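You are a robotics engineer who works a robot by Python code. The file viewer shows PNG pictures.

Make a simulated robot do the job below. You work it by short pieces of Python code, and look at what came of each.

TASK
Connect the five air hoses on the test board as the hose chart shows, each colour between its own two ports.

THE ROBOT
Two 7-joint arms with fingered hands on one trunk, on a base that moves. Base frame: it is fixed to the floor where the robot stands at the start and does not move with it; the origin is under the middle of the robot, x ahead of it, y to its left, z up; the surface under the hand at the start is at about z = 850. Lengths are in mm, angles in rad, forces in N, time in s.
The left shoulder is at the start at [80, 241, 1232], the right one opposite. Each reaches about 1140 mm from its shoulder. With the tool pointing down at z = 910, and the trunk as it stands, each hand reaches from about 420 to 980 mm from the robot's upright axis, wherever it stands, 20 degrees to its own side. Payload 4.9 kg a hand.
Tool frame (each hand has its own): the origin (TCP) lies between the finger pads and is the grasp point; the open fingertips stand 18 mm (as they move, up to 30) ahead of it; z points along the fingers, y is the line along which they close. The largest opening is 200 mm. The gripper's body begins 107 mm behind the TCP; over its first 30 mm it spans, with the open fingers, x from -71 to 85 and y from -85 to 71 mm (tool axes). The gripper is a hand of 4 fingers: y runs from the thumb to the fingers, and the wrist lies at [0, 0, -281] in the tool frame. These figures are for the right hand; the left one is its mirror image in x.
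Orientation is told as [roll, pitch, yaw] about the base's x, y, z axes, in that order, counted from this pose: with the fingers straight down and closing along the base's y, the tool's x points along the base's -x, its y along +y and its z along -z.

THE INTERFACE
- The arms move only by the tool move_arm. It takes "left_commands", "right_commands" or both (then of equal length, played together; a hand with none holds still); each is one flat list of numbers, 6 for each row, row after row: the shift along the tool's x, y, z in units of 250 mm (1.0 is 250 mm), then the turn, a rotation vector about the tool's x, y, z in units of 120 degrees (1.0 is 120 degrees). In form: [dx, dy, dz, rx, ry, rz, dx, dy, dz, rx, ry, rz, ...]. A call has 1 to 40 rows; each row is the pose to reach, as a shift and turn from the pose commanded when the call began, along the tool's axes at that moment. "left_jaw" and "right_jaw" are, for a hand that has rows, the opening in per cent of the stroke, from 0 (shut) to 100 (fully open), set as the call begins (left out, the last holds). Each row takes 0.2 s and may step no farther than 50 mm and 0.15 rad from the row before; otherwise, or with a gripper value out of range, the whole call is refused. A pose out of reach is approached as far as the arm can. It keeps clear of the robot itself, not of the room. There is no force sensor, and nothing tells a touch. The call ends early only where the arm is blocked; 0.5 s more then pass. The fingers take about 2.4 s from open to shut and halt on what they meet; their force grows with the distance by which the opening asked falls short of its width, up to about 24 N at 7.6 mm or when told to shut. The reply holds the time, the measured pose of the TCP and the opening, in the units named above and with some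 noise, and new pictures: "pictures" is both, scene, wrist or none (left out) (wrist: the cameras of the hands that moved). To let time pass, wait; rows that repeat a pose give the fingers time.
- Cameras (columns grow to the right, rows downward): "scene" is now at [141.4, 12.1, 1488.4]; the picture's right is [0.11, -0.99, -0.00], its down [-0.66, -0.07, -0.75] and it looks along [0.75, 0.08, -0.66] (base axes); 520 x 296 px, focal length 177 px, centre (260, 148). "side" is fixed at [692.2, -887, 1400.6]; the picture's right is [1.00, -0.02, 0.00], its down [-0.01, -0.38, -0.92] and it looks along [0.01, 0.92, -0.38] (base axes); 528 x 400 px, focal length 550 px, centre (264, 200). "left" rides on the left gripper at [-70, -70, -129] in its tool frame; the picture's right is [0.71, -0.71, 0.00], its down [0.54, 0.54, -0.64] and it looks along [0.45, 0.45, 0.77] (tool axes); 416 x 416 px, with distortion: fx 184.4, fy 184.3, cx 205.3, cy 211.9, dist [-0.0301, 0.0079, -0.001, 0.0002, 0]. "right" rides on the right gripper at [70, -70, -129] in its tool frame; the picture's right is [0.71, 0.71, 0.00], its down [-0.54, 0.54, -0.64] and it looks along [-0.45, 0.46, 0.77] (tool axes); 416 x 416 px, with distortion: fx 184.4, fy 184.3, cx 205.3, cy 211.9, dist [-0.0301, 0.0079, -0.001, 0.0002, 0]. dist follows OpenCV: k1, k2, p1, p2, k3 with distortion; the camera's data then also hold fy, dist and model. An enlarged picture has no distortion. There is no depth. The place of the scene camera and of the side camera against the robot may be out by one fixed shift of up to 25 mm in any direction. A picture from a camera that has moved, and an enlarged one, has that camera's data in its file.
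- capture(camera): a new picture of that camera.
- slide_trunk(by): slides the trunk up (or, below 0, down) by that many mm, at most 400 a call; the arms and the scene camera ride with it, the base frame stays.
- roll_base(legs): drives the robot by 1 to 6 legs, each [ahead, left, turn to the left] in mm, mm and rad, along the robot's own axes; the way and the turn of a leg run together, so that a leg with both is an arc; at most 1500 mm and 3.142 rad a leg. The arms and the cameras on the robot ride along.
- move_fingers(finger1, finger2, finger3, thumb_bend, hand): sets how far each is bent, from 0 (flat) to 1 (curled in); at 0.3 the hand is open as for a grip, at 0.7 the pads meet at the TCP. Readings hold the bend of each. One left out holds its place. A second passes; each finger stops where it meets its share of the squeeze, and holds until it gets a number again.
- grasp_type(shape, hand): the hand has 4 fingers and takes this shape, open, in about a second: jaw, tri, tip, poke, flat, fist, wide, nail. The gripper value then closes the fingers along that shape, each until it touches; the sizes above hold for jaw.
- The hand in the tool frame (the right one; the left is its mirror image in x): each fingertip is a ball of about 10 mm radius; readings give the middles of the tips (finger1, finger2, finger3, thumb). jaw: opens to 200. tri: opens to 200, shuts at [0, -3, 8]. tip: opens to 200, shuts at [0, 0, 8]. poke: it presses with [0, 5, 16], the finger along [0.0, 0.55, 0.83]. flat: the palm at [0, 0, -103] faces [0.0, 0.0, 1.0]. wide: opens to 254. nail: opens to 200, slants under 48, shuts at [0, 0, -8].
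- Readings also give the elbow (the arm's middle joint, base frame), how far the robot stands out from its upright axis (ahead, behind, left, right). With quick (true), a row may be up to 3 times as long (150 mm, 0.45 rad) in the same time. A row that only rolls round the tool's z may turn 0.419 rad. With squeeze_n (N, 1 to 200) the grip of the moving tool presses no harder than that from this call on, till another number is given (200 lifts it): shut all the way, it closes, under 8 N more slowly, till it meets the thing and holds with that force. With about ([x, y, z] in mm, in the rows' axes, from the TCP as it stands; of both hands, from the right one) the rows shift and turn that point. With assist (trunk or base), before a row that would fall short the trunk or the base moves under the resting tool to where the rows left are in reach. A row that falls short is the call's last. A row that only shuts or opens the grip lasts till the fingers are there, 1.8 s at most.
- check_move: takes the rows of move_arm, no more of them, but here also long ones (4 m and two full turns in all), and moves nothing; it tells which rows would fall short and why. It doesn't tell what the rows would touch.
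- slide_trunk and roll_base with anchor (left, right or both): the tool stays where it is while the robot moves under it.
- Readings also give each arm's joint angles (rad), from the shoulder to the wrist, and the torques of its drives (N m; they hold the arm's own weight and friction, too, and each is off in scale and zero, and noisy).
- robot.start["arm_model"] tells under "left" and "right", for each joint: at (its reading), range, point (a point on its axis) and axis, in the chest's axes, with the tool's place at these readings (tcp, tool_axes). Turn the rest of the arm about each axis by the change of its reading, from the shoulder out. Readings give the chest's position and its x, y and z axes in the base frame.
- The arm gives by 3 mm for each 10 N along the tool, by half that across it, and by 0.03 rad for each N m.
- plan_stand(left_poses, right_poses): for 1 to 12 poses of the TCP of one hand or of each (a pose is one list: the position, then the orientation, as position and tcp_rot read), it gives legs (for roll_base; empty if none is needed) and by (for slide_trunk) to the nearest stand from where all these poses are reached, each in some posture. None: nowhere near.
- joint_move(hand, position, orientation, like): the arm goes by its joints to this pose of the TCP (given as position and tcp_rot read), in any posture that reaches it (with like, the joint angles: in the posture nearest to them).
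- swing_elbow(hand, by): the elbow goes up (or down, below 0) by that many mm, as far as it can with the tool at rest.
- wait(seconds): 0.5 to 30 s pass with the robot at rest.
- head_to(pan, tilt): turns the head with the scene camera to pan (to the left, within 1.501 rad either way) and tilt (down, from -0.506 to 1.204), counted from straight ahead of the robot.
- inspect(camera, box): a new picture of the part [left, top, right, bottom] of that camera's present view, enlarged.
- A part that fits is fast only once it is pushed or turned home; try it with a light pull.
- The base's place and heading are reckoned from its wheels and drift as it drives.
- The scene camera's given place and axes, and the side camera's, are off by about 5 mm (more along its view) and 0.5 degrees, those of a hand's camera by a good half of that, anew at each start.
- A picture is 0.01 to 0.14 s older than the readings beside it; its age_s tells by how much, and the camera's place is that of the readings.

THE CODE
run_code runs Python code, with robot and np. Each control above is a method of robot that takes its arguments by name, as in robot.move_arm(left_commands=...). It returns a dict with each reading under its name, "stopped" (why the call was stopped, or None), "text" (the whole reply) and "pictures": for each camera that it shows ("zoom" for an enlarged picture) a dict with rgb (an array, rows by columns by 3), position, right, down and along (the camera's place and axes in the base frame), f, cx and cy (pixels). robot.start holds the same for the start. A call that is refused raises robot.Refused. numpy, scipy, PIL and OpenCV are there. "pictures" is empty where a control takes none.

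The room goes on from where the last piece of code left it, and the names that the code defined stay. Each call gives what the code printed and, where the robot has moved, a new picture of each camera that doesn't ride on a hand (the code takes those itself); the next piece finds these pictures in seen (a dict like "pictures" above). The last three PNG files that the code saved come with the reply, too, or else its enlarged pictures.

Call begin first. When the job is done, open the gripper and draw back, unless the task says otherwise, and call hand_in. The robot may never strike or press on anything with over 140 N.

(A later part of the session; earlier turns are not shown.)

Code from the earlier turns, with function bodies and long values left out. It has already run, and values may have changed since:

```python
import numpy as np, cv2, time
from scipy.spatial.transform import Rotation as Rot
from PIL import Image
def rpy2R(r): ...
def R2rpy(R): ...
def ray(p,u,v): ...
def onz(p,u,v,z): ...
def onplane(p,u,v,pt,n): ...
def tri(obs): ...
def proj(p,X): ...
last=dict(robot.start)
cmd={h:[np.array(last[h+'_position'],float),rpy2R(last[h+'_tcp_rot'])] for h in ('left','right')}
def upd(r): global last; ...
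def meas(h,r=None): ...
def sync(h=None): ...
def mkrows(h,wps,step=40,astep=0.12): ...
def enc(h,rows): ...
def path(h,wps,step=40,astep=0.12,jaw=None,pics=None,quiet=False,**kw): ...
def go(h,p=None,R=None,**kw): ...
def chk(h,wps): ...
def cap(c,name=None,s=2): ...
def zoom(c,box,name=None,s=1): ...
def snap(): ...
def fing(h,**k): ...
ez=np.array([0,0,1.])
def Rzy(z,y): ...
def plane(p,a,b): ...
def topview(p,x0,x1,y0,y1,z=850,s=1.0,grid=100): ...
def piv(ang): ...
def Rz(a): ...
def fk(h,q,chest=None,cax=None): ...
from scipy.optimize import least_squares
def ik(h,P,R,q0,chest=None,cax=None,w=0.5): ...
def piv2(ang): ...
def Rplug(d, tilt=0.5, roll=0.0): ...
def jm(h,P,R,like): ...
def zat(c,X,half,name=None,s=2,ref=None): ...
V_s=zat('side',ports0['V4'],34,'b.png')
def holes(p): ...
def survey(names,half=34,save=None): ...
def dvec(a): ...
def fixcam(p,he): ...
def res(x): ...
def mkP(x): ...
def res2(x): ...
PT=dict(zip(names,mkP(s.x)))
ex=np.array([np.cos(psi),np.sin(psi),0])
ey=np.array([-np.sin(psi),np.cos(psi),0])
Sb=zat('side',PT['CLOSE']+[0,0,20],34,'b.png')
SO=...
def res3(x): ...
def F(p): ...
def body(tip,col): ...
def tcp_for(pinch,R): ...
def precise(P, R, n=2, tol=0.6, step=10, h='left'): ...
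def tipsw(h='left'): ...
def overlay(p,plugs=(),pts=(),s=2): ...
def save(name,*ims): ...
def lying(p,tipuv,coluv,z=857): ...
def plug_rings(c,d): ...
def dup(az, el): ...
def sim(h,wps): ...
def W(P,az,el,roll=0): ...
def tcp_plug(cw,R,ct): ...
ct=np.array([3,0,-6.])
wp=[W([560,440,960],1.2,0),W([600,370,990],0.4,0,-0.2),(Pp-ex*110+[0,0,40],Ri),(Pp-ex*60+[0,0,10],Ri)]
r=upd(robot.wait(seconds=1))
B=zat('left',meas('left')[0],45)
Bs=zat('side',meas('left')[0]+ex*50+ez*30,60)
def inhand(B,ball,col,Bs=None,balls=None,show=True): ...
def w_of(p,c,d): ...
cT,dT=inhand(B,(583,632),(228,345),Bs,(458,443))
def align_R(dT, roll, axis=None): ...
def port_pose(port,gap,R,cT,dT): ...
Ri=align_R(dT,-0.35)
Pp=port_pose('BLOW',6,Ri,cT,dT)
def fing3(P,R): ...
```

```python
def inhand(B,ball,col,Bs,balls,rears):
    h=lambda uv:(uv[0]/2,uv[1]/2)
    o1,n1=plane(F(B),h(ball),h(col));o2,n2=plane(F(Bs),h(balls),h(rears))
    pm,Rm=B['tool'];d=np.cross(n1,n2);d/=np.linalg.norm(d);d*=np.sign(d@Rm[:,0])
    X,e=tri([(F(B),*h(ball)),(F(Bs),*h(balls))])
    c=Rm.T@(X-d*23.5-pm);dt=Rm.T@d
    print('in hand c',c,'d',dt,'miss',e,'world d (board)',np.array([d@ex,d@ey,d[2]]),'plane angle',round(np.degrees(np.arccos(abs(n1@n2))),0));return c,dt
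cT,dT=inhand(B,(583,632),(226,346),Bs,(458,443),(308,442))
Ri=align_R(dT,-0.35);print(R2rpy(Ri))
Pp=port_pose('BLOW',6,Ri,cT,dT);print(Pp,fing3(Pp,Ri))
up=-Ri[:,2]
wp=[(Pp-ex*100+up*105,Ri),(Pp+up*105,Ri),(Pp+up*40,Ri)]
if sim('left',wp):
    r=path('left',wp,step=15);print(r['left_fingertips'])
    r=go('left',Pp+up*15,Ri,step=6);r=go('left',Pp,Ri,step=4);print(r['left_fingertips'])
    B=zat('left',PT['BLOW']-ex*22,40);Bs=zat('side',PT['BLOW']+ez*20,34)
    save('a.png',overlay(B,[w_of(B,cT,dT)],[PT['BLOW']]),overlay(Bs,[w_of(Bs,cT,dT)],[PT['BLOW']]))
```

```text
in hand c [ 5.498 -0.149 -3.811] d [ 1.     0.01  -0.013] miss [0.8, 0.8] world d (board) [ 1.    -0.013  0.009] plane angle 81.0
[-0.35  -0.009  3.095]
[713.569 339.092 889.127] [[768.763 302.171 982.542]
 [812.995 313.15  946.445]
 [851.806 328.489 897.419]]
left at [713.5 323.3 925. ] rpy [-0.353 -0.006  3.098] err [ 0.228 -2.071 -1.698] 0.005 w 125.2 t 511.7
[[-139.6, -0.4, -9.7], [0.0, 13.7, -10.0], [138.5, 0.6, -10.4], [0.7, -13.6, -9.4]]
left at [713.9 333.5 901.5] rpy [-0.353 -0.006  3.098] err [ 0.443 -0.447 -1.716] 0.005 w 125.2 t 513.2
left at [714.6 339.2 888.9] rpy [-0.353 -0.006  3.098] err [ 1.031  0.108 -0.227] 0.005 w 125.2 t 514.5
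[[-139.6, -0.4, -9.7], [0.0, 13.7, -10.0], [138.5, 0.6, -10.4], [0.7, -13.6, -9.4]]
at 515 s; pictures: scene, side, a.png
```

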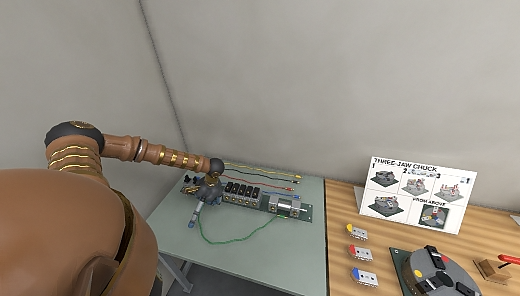

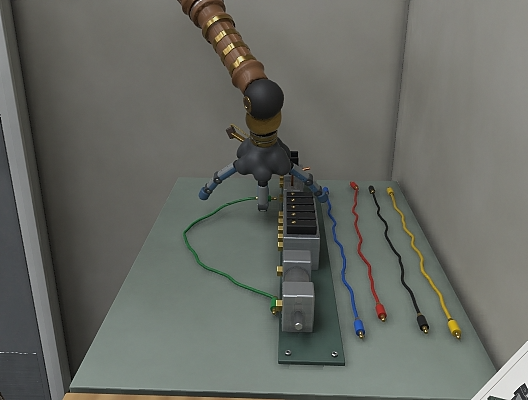

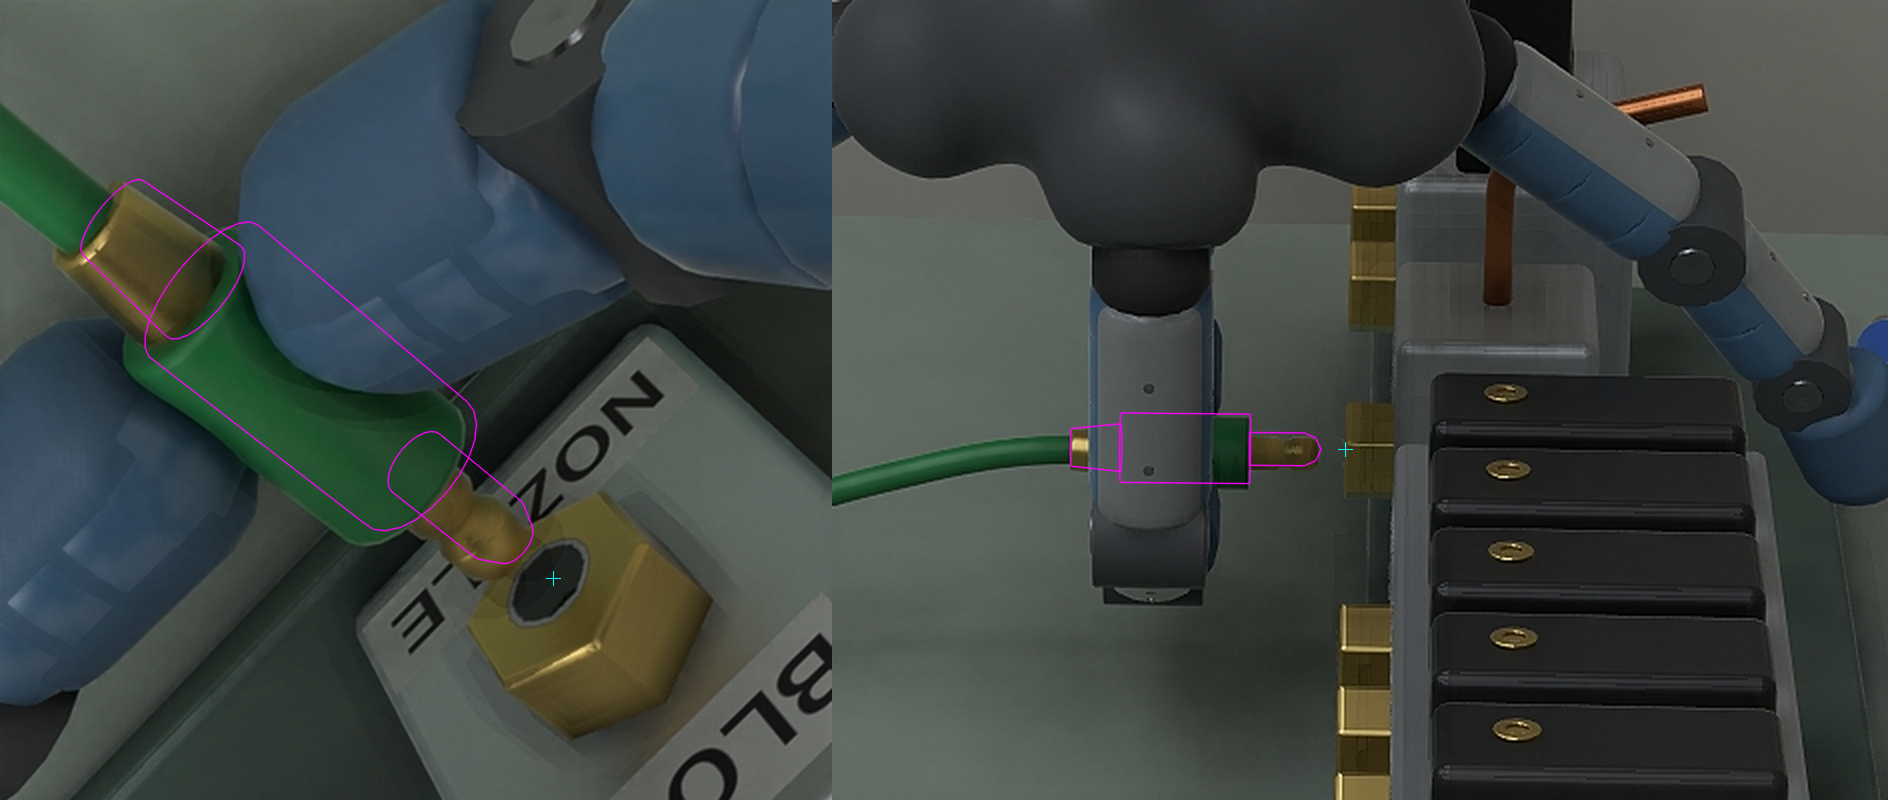

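```python
def relerr(port,B,ball,hole,Bs,balls):
    h=lambda uv:(uv[0]/2,uv[1]/2)
    k,p_,u,v=[o for o in SO if o[0]==port][0]
    Xp,e1=tri([(F(B),*h(hole)),(F(p_),u/2,v/2)]);Xb,e2=tri([(F(B),*h(ball)),(F(Bs),*h(balls))])
    # lateral offset such that both views agree after a slide along the axis
    rows=[];rhs=[]
    for q,uvb,Xt in ((F(B),h(ball),Xp),(F(Bs),h(balls),Xp)):
        o,dd=ray(q,*uvb);n=np.cross(dd,ex);n/=np.linalg.norm(n);rows.append([n@ey,n[2]]);rhs.append(n@(o-Xt))
    lat=np.linalg.solve(rows,rhs)
    gap=(Xp-Xb)@ex-3.3
    print('hole',Xp,e1,'ball',Xb,e2,'ball-hole lateral (y,z)',lat,'gap',round(gap,1));return lat[0]*ey+lat[1]*ez,gap
cT,dT=inhand(B,(484,538),(88,222),Bs,(471,452),(239,449))
le,gap=relerr('BLOW',B,(484,538),(548,582),Bs,(471,452))
r=go('left',cmd['left'][0]-le+ex*(gap-2),step=2);r=upd(robot.wait(seconds=0.5))
B=zat('left',PT['BLOW']-ex*12,35);Bs=zat('side',PT['BLOW']+ez*20,34)
save('a.png',overlay(B),overlay(Bs,[],[PT['BLOW']]))
```

```text
in hand c [ 5.308  1.178 -4.39 ] d [ 1.     0.01  -0.008] miss [0.0, 0.0] world d (board) [ 1.     0.005 -0.002] plane angle 77.0
hole [751.699 335.104 892.645] [0.0, 0.0] ball [743.274 335.037 892.536] [0.0, 0.0] ball-hole lateral (y,z) [-0.575 -0.097] gap 5.1
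left at [716.8 339.5 888.7] rpy [-0.353 -0.006  3.098] err [ 0.097  0.021 -0.524] 0.005 w 125.2 t 515.4
at 516 s; pictures: scene, side, a.png
```

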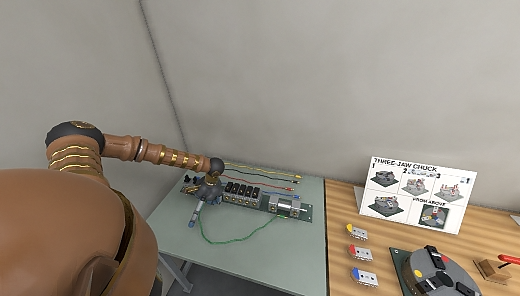

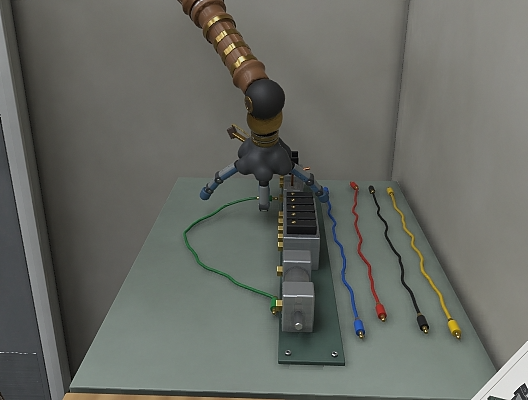

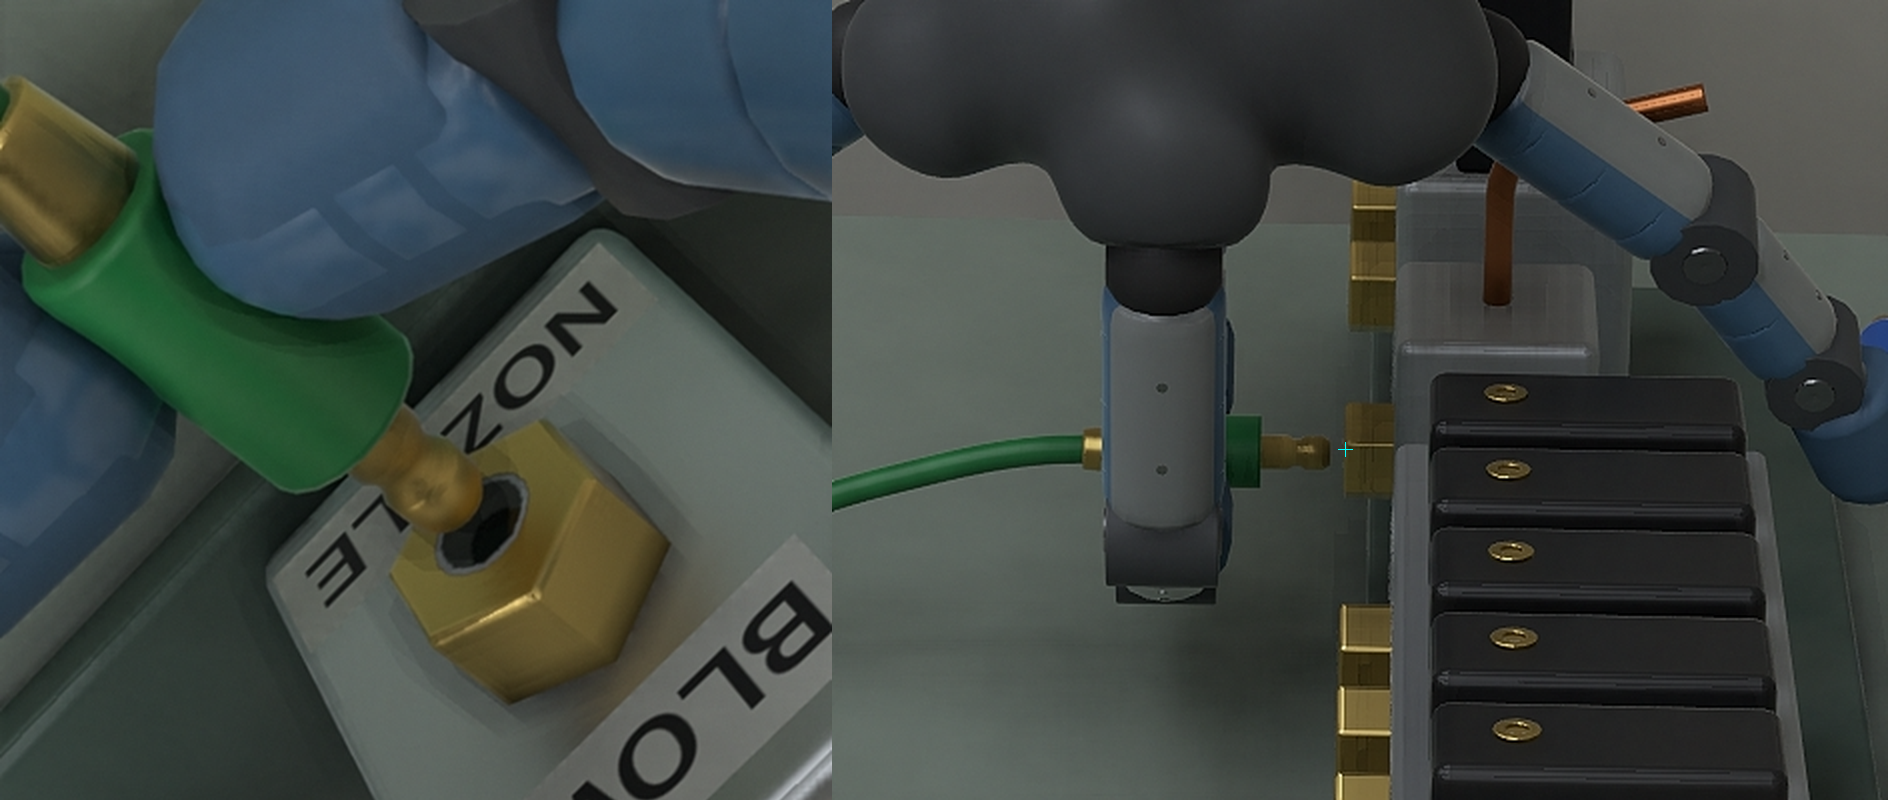

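```python
def feed(port,steps,crop=(130,170,330,280)):
    base=cmd['left'][0].copy();p0,R0_=meas('left');ims=[];ref=cap('side')
    for s_ in steps:
        r=go('left',base+ex*s_,step=3,quiet=True);pm,Rm=meas('left');dp=pm-p0
        print(s_,'moved',np.round([dp@ex,dp@ey,dp[2]],1),'rot',np.round(Rot.from_matrix(Rm@R0_.T).as_rotvec(),3),r['left_fingertips'][1],r['left_fingertips'][3],'tq',r['left_joint torques'][4:6])
        p=zat('side',PT[port],34,ref=ref);uv=proj(F(p),PT[port])[0];u,v=int(uv[0]),int(uv[1])
        ims.append(cv2.resize(p['rgb'][v-35:v+35,u-150:u+40],None,fx=3,fy=3,interpolation=cv2.INTER_LANCZOS4))
    while len(ims)%3: ims.append(ims[0]*0)
    Image.fromarray(np.vstack([np.hstack(ims[i:i+3]) for i in range(0,len(ims),3)])).save('b.png')
    B=zat('left',PT[port]-ex*12,35);save('a.png',overlay(B))
feed('BLOW',[3,6,9,12,15])
```

```text
3 moved [ 3.3 -1.2 -0.3] rot [0. 0. 0.] [0.0, 13.7, -10.0] [0.7, -13.6, -9.4] tq [-0.15, -0.49]
6 moved [ 5.   0.  -0.2] rot [0. 0. 0.] [0.0, 13.7, -10.0] [0.7, -13.6, -9.4] tq [-0.59, -0.11]
9 moved [ 7.9 -0.3 -0.8] rot [-0.    -0.002  0.001] [0.0, 13.7, -10.0] [0.7, -13.6, -9.4] tq [-0.93, 0.29]
12 moved [10.9 -0.1 -1. ] rot [-0.    -0.002  0.001] [0.0, 13.7, -10.0] [0.7, -13.6, -9.4] tq [-0.99, 0.16]
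15 moved [11.7 -0.1 -0.4] rot [-0.001  0.001  0.002] [-1.2, 13.6, -8.9] [0.7, -13.6, -9.4] tq [-1.73, 1.03]
at 519 s; pictures: scene, side, b.png, a.png
```

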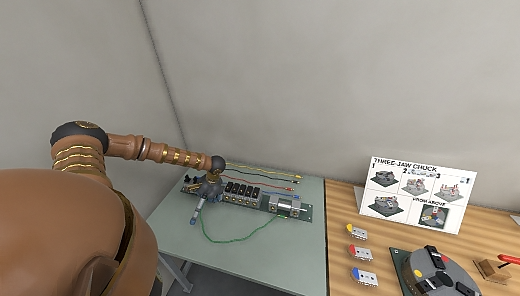

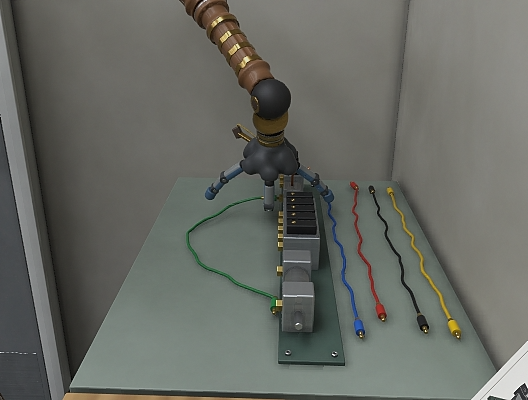

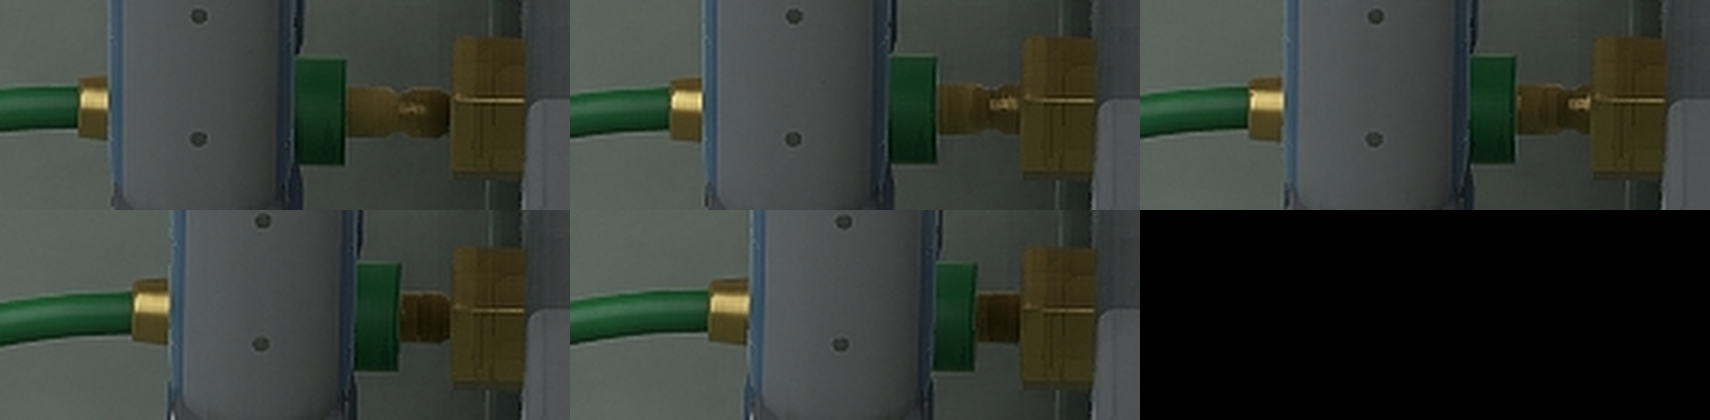

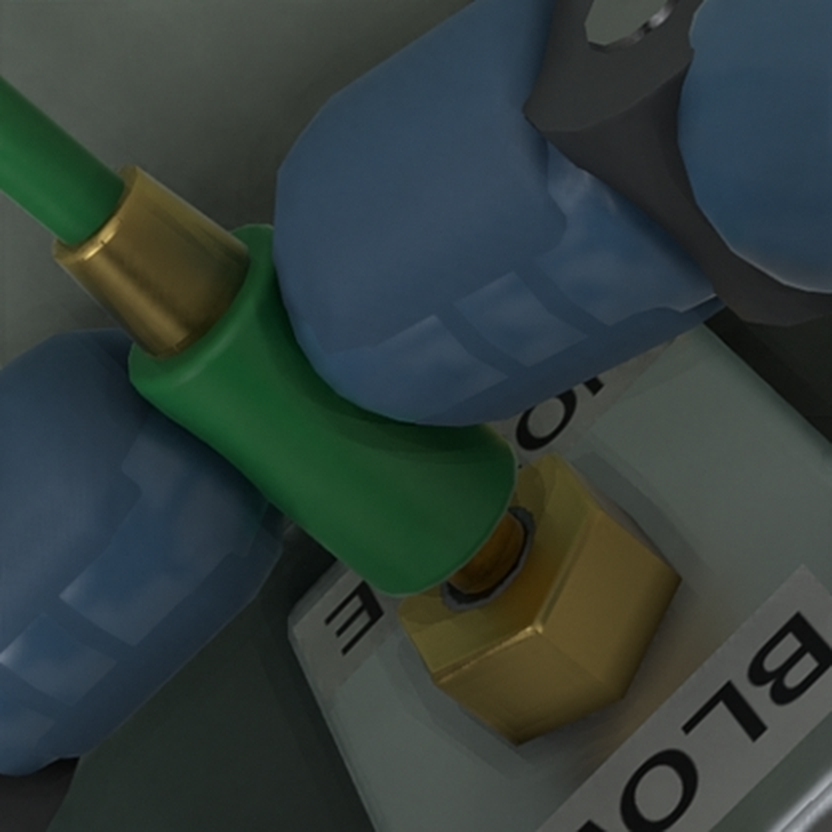

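```python
feed('BLOW',[2.5,5,7.5])
```

```text
2.5 moved [ 2.  -0.9 -0.3] rot [0. 0. 0.] [-3.1, 14.1, -8.7] [0.7, -13.6, -9.4] tq [-1.96, 1.46]
5 moved [ 4.4 -1.4  1.3] rot [0. 0. 0.] [-3.3, 13.8, -9.1] [0.7, -13.6, -9.4] tq [-2.37, 1.83]
7.5 moved [5.6 0.9 1. ] rot [0. 0. 0.] [-4.7, 13.5, -9.5] [0.7, -13.6, -9.4] tq [-2.63, 2.07]
at 522 s; pictures: scene, side, b.png, a.png
```

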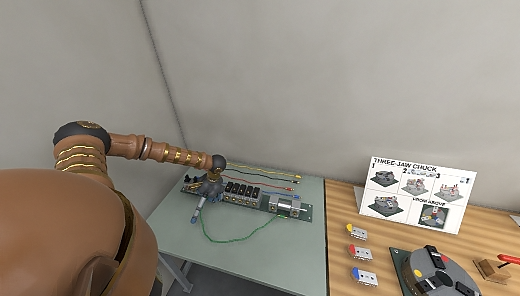

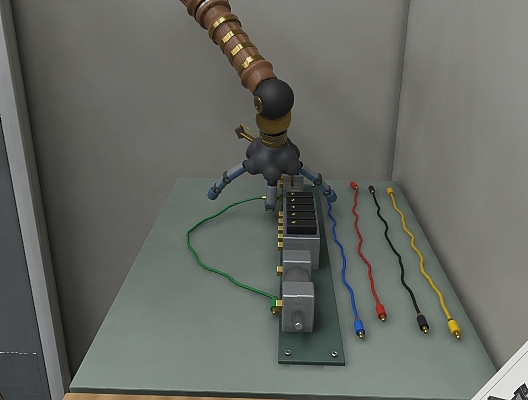

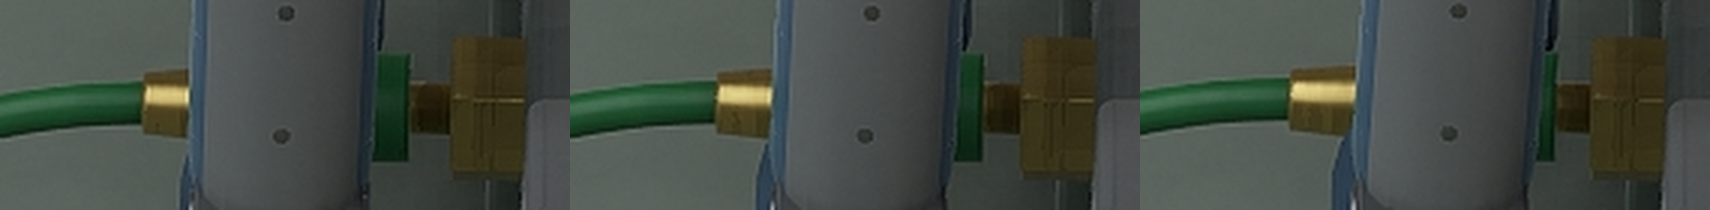

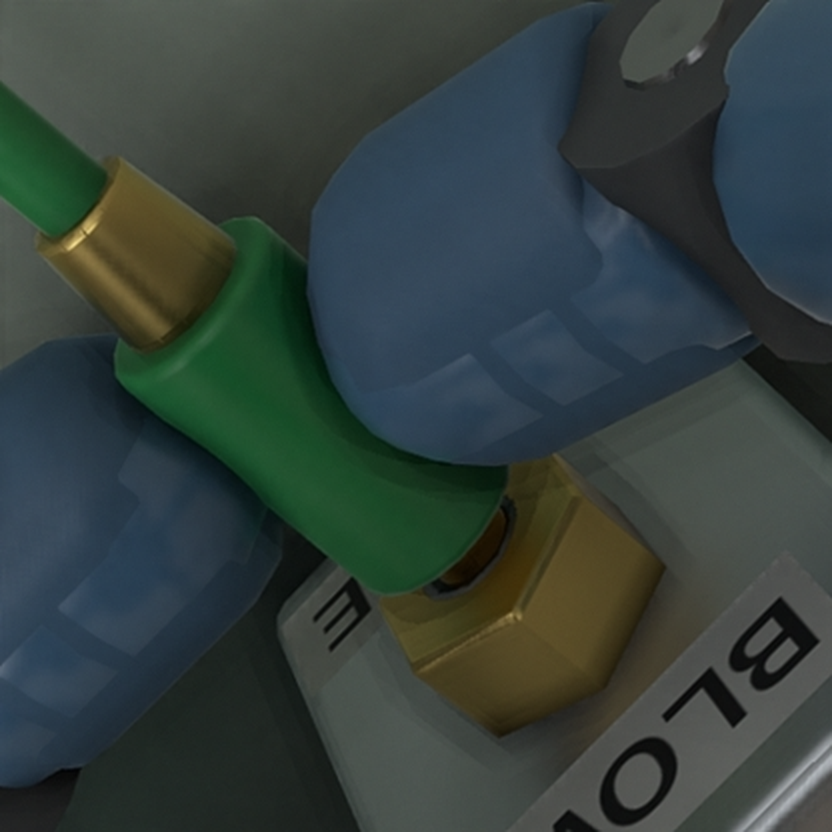

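```python
r=go('left',cmd['left'][0]-ex*8,step=3);print(r['left_fingertips'],r['left_joint torques'][4:6])
S1=zat('side',PT['BLOW'],34)
r=go('left',jaw=12);r=upd(robot.wait(seconds=1));print(r['left_fingertips'])
B=zat('left',PT['BLOW']-ex*18,38);S2=zat('side',PT['BLOW'],34)
save('a.png',overlay(B),overlay(S1)[250:550,150:650].repeat(1,0) if 0 else overlay(S2))
save('b.png',overlay(S1)[300:500,200:650],overlay(S2)[300:500,200:650])
```

```text
left at [734.1 338.2 888.8] rpy [-0.353 -0.006  3.095] err [ 2.923 -0.404 -0.424] 0.004 w 125.2 t 522.8
[[-139.6, -0.4, -9.7], [-2.1, 13.9, -9.1], [138.5, 0.6, -10.4], [0.7, -13.6, -9.4]] [0.36, -0.74]
left at [732.2 338.9 888.1] rpy [-0.353 -0.006  3.098] err [ 1.023  0.296 -1.124] 0.005 w 23.8 t 524.3
[[-146.0, -0.1, -12.4], [-0.6, 22.2, -7.9], [144.8, 0.0, -11.8], [-0.2, -21.2, -7.8]]
at 525 s; pictures: scene, side, a.png, b.png
```

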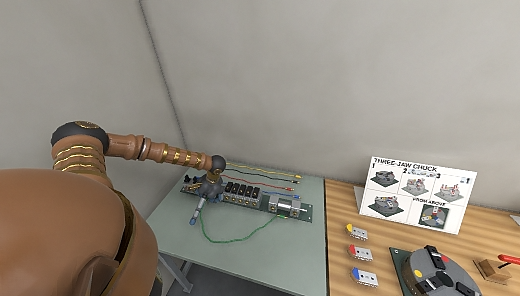

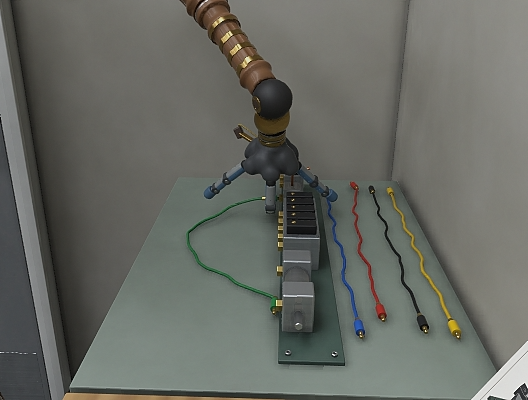

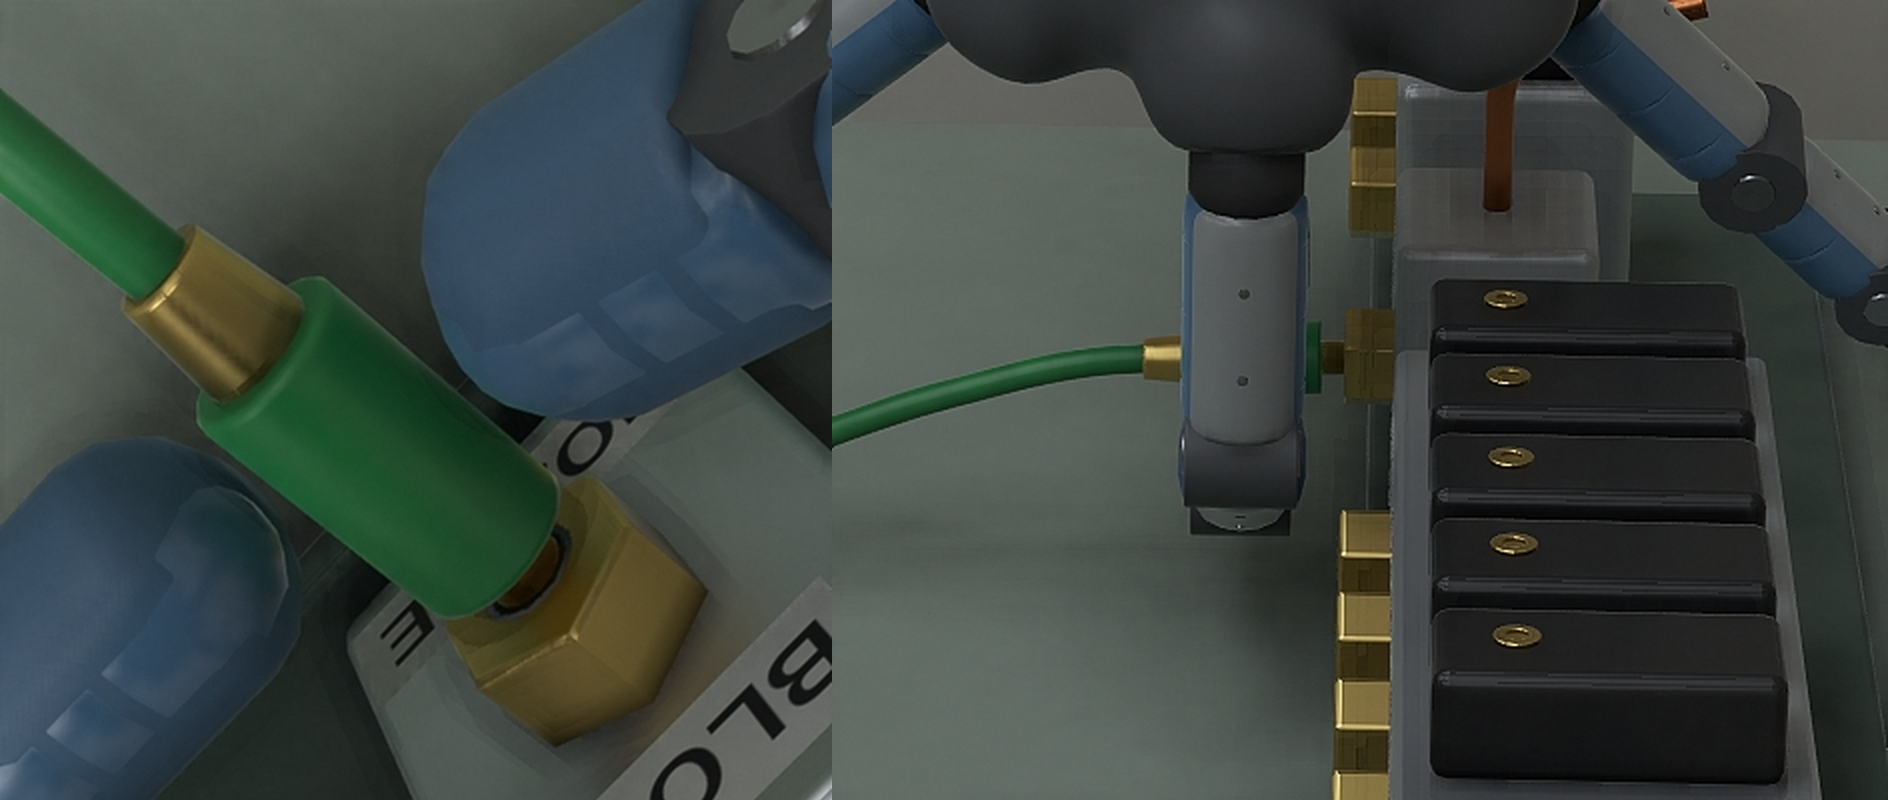

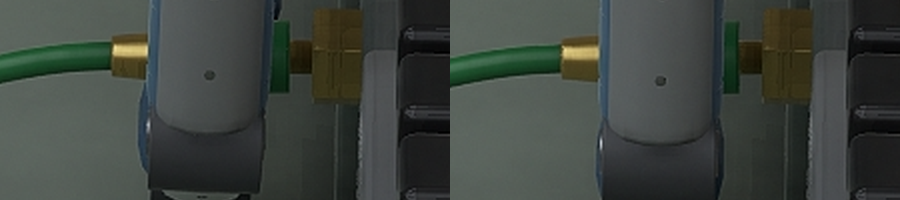

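```python
up=-cmd['left'][1][:,2]
r=path('left',[(cmd['left'][0]-ex*8+up*30,None),(cmd['left'][0]-ex*8+up*120,None)],step=12,squeeze_n=200)
r=go('left',[660,335,1020],Rplug(ex,0.7,0))
def slim():
    r=upd(robot.grasp_type(shape='tip',hand='left'));r=upd(robot.wait(seconds=1.5))
    r=upd(robot.move_fingers(hand='left',finger1=1.0,finger2=0.5,thumb_bend=0.5,finger3=0.0));r=upd(robot.wait(seconds=4.5))
    r=upd(robot.move_fingers(hand='left',finger2=0.645,thumb_bend=0.645));r=upd(robot.wait(seconds=1.5));print(r['left_fingertips'],r['left_bend'])
slim()
Rq=Rplug(ex,0.7,0)
pin=PT['BLOW']-ex*(4.7+26+9)
wp=[(tcp_for(pin+[0,0,40],Rq),Rq)]
if sim('left',wp+[(tcp_for(pin,Rq),Rq),(tcp_for(pin+ex*20,Rq),Rq)]):
    r=path('left',wp,step=20);r=go('left',tcp_for(pin+[0,0,8],Rq),step=8);precise(tcp_for(pin,Rq),Rq,step=4);print(tipsw(),last['left_joint angles'])
    B=zat('left',PT['BLOW']-ex*25,38);S2=zat('side',PT['BLOW']-ex*40+ez*20,45)
    save('a.png',overlay(B),overlay(S2))
```

```text
left at [ 722.9  296.3 1001.2] rpy [-0.351 -0.006  3.098] err [ 0.6   -1.621 -0.739] 0.005 w 24.0 t 528.0
left at [ 659.8  332.7 1018.1] rpy [-0.005  0.702  3.078] err [-0.2 -2.3 -1.9] 0.004 w 24.0 t 530.1
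[[25.6, 0.5, -57.5], [0.1, 24.9, 8.7], [141.5, 0.1, -10.7], [-0.3, -22.2, 6.3]] [1.0, 0.64, 0.0, 0.65]
left at [707.1 336.8 938.2] rpy [-0.006  0.7    3.08 ] err [ 0.093 -1.595 -0.626] 0.005 w 56.7 t 543.0
left at [707.9 337.5 905. ] rpy [-0.006  0.7    3.078] err [ 0.893 -0.895 -1.826] 0.005 w 56.7 t 544.3
precise err [ 0.793 -0.795  0.574] [ 0.005 -0.     0.003]
[[690.321 337.831 959.867]
 [712.037 312.444 892.696]
 [808.93  331.199 998.74 ]
 [712.905 359.565 894.49 ]] [1.758, 1.567, -2.405, 2.173, 0.059, -0.641, -0.014]
at 546 s; pictures: scene, side, a.png
```

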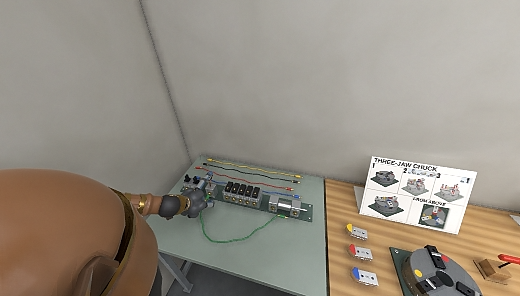

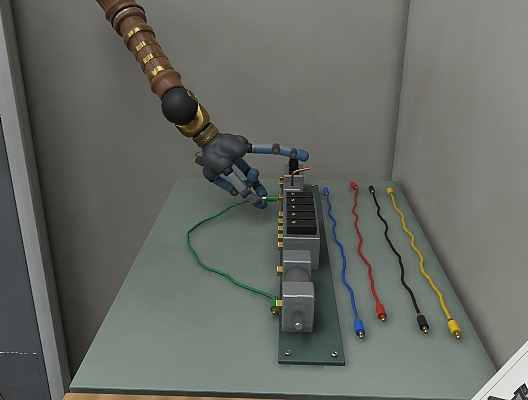

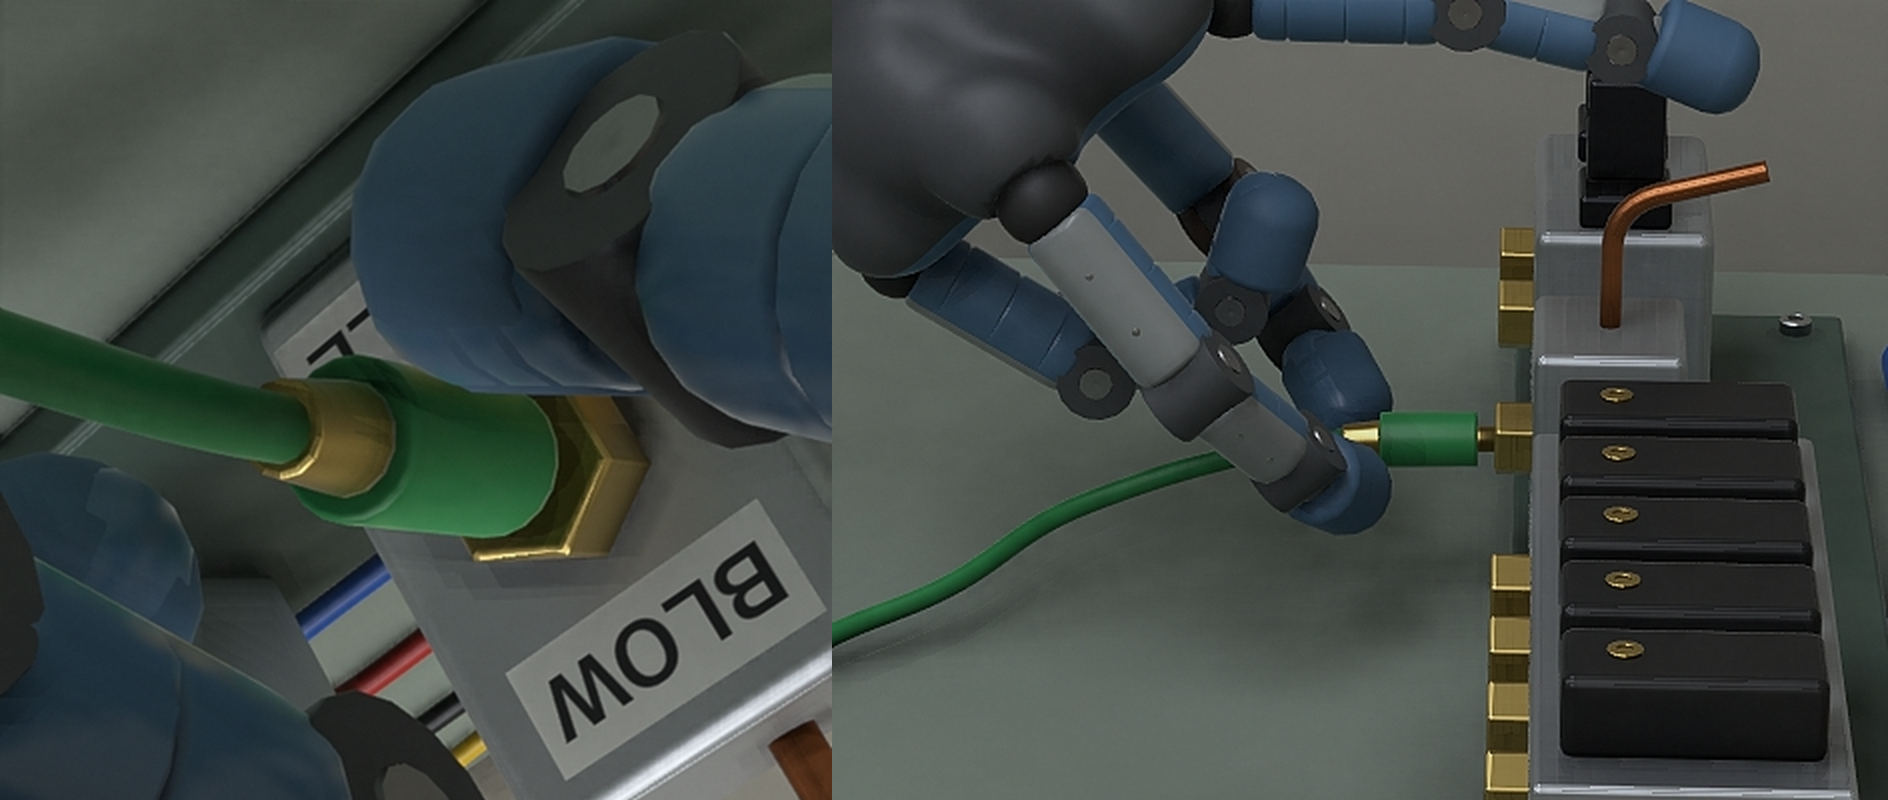

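```python
r=go('left',cmd['left'][0]-ex*1.5+ey*1.5+[0,0,-0.7],step=2,squeeze_n=20)
r=fing('left',finger2=0.672,thumb_bend=0.672)
r=fing('left',finger2=0.70,thumb_bend=0.70);r=upd(robot.wait(seconds=0.5));print(r['left_fingertips'],tipsw(),r['left_joint torques'])
feed('BLOW',[0,3,6,8,10,12])
```

```text
left at [705.4 340.3 897.8] rpy [-0.006  0.7    3.08 ] err [-0.214 -0.572 -0.979] 0.005 w 55.7 t 546.8
{'finger2': 0.672, 'thumb_bend': 0.672} [[25.6, 0.5, -57.5], [0.1, 18.0, 8.0], [141.5, 0.1, -10.7], [-0.1, -13.9, 6.2]] [1.0, 0.67, 0.0, 0.68] 54.3
{'finger2': 0.7, 'thumb_bend': 0.7} [[25.6, 0.5, -57.5], [-0.9, 15.7, 10.9], [141.5, 0.1, -10.7], [-0.4, -6.0, 4.6]] [1.0, 0.66, 0.0, 0.71] 53.0
[[25.6, 0.5, -57.5], [-0.9, 15.7, 10.9], [141.5, 0.1, -10.7], [-0.4, -6.0, 4.6]] [[688.021 340.431 958.067]
 [710.92  324.202 888.612]
 [806.63  333.799 996.94 ]
 [708.5   346.054 893.852]] [1.55, 27.5, 11.16, 5.39, -0.51, 0.99, 0.05]
0 moved [0. 0. 0.] rot [0. 0. 0.] [-0.9, 15.7, 10.9] [-0.4, -6.0, 4.6] tq [-0.6, 0.85]
3 moved [1.3 0.4 0.7] rot [0.    0.001 0.   ] [-0.9, 15.9, 11.9] [0.0, -4.4, 5.2] tq [-0.98, 0.75]
6 moved [ 3.4  1.  -1.1] rot [ 0.     0.001 -0.002] [-0.9, 15.9, 11.9] [0.0, -4.4, 5.2] tq [-1.66, 0.76]
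8 moved [ 5.4  0.3 -0.8] rot [-0.001  0.004 -0.002] [-1.8, 11.4, 10.0] [0.4, -7.3, 5.3] tq [-1.51, 0.56]
10 moved [7.3 0.4 0.2] rot [ 0.     0.004 -0.001] [-2.4, 12.3, 10.2] [-0.5, -6.0, 5.7] tq [-1.88, 0.77]
12 moved [ 8.3  0.4 -1.1] rot [-0.001  0.006 -0.001] [-2.9, 12.4, 9.9] [0.2, -5.0, 5.4] tq [-2.29, 0.84]
at 554 s; pictures: scene, side, b.png, a.png
```

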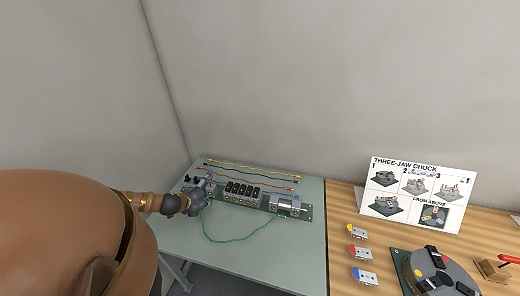

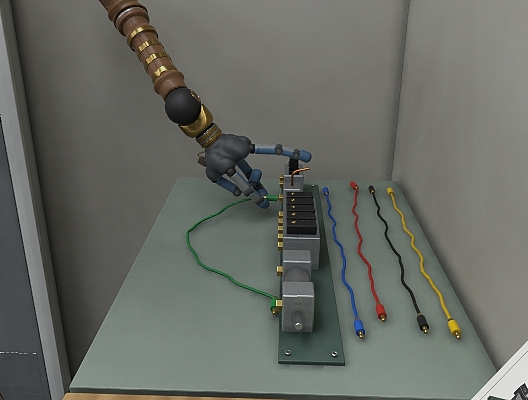

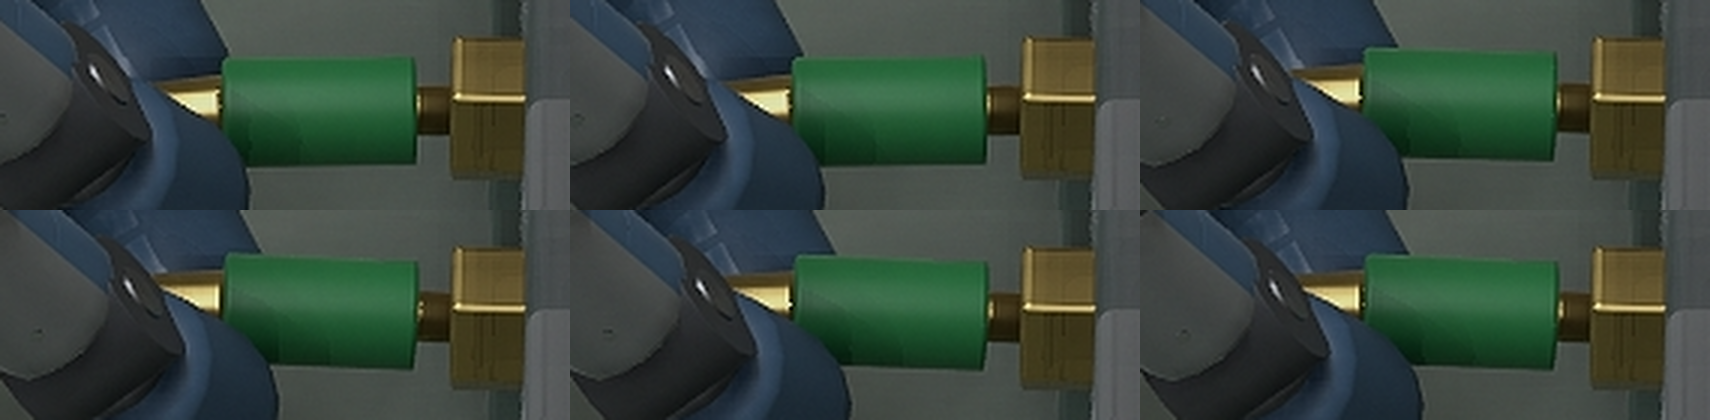

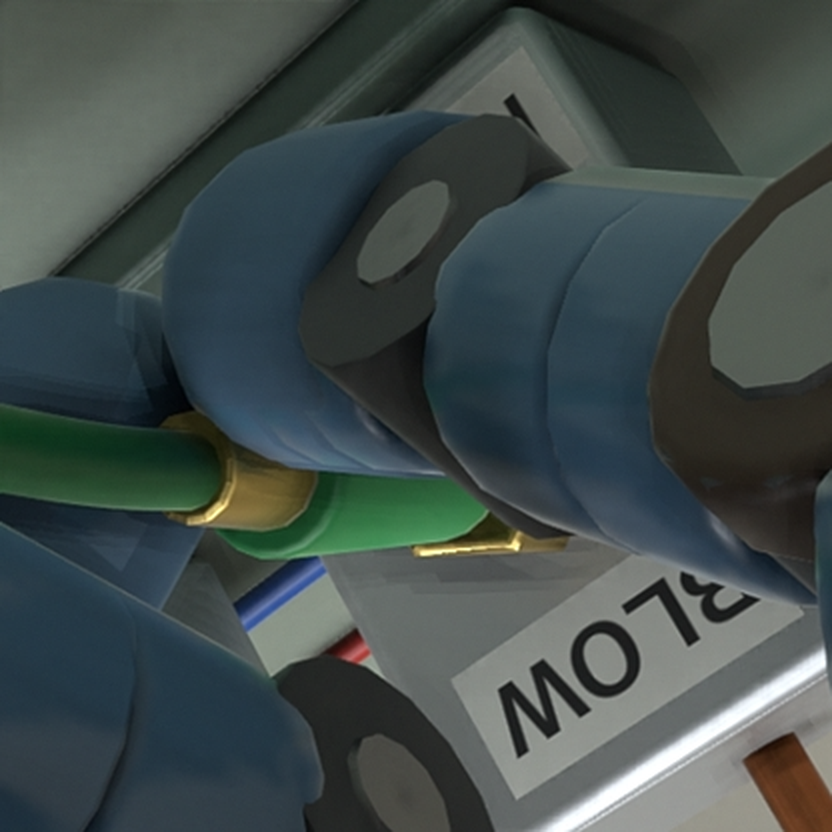

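```python
r=go('left',cmd['left'][0]+[0,0,2.5],step=2);print(tipsw(),r['left_joint torques'])
feed('BLOW',[0,2,4,6,8,10]);print(tipsw(),last['left_joint torques'])
```

```text
left at [713.1 341.1 899. ] rpy [-0.004  0.693  3.08 ] err [-4.492  0.951 -2.279] 0.008 w 52.8 t 555.2
[[696.05  341.42  959.589]
 [716.457 328.509 889.493]
 [814.923 334.677 997.628]
 [716.007 346.351 894.8  ]] [-1.38, 30.32, 20.2, 4.33, -2.67, 1.08, 0.05]
0 moved [-0.   0.1  0. ] rot [0. 0. 0.] [-2.9, 12.4, 9.9] [-0.7, -5.4, 4.9] tq [-2.67, 1.15]
2 moved [ 1.5 -0.1 -1.2] rot [0. 0. 0.] [-3.7, 12.4, 10.0] [-0.5, -5.8, 5.0] tq [-2.87, 0.41]
4 moved [ 1.7 -0.4 -0.8] rot [-0.002  0.001  0.001] [-3.7, 12.4, 10.0] [-0.2, -7.1, 4.2] tq [-3.49, 1.0]
6 moved [ 3.   1.5 -1.7] rot [0.001 0.001 0.003] [-4.4, 12.1, 10.3] [-0.2, -4.9, 3.0] tq [-3.76, 1.44]
8 moved [ 2.5  1.6 -1.9] rot [0.003 0.004 0.004] [-4.6, 13.6, 11.1] [-0.3, -4.1, 5.8] tq [-4.08, 2.01]
10 moved [12.3 -0.8 -2.3] rot [ 0.001 -0.003  0.001] [-4.6, 12.3, 11.4] [0.6, -10.2, 6.3] tq [-1.95, 0.81]
[[708.063 339.816 957.237]
 [728.366 327.156 884.946]
 [826.826 333.174 995.634]
 [730.382 349.544 892.297]] [0.37, 30.33, 17.59, 4.78, -1.95, 0.81, 0.02]
at 559 s; pictures: scene, side, b.png, a.png
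```

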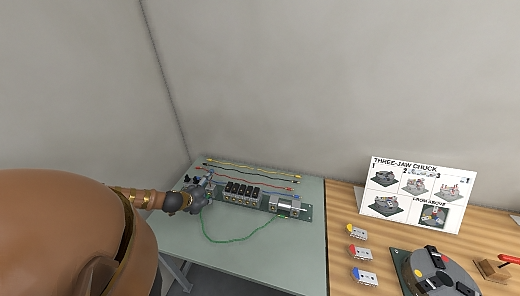

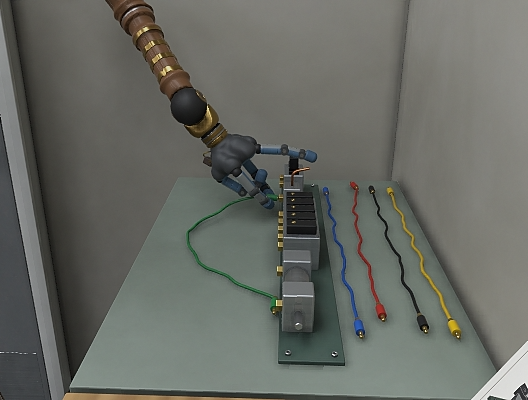

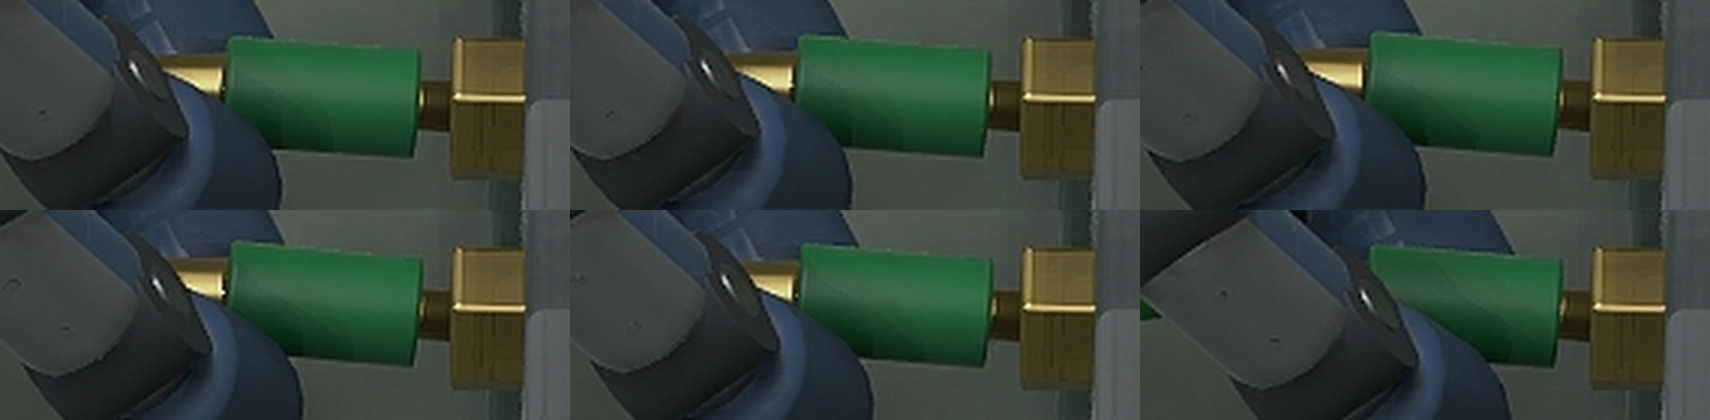

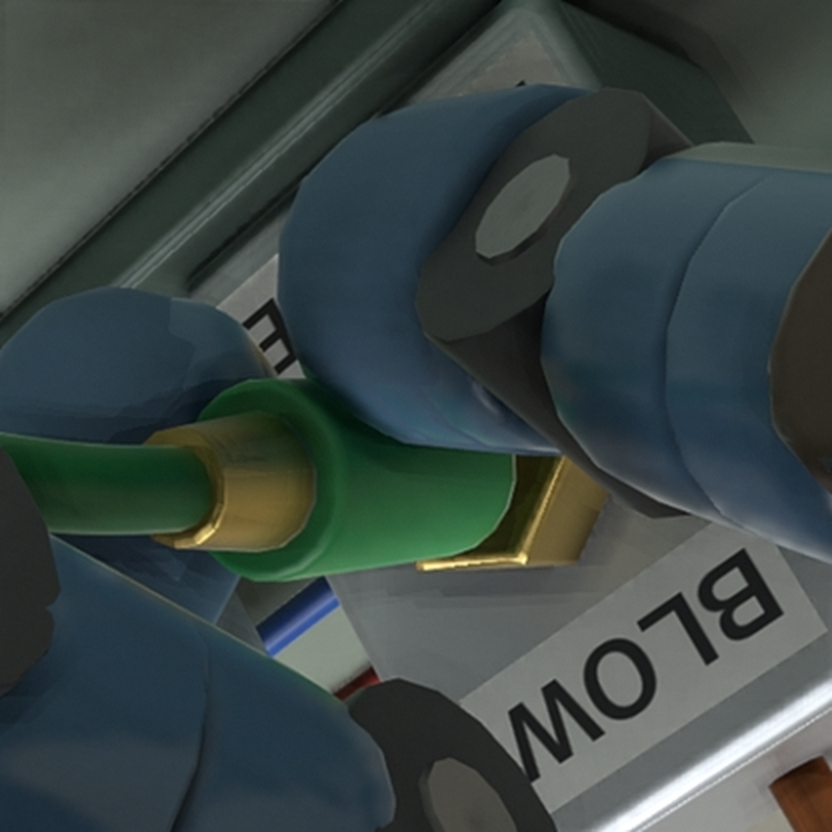

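```python
r=fing('left',finger2=0.645,thumb_bend=0.645);r=upd(robot.wait(seconds=1));print(r['left_fingertips'])
pin=PT['BLOW']-ex*(4.5+16)
r=go('left',tcp_for(pin,Rq),Rq,step=3);precise(tcp_for(pin,Rq),Rq,step=3);print(tipsw(),last['left_joint torques'])
B=zat('left',PT['BLOW']-ex*25,38);S2=zat('side',PT['BLOW']-ex*20+ez*10,34)
save('a.png',overlay(B,[(PT['BLOW']-ex*(4.5+12.5),ex)],[tipsw()[1],tipsw()[3]]),overlay(S2,[(PT['BLOW']-ex*(4.5+12.5),ex)],[tipsw()[1],tipsw()[3]]))
```

```text
{'finger2': 0.645, 'thumb_bend': 0.645} [[25.6, 0.5, -57.5], [-0.4, 28.1, 10.9], [141.5, 0.1, -10.7], [0.1, -22.0, 6.5]] [1.0, 0.62, 0.0, 0.65] 56.3
[[25.6, 0.5, -57.5], [-0.2, 24.9, 8.3], [141.5, 0.1, -10.7], [0.0, -20.7, 5.8]]
left at [726.7 336.1 896.7] rpy [-0.005  0.7    3.079] err [ 0.528 -1.137 -2.126] 0.004 w 56.4 t 562.6
precise err [ 0.128  0.463 -1.126] [ 0.004 -0.     0.001]
[[708.824 338.006 958.168]
 [730.009 312.561 891.128]
 [827.424 331.208 997.04 ]
 [731.259 358.159 893.343]] [2.73, 29.17, 11.6, 3.82, -0.61, 0.2, 0.03]
at 564 s; pictures: scene, side, a.png
```

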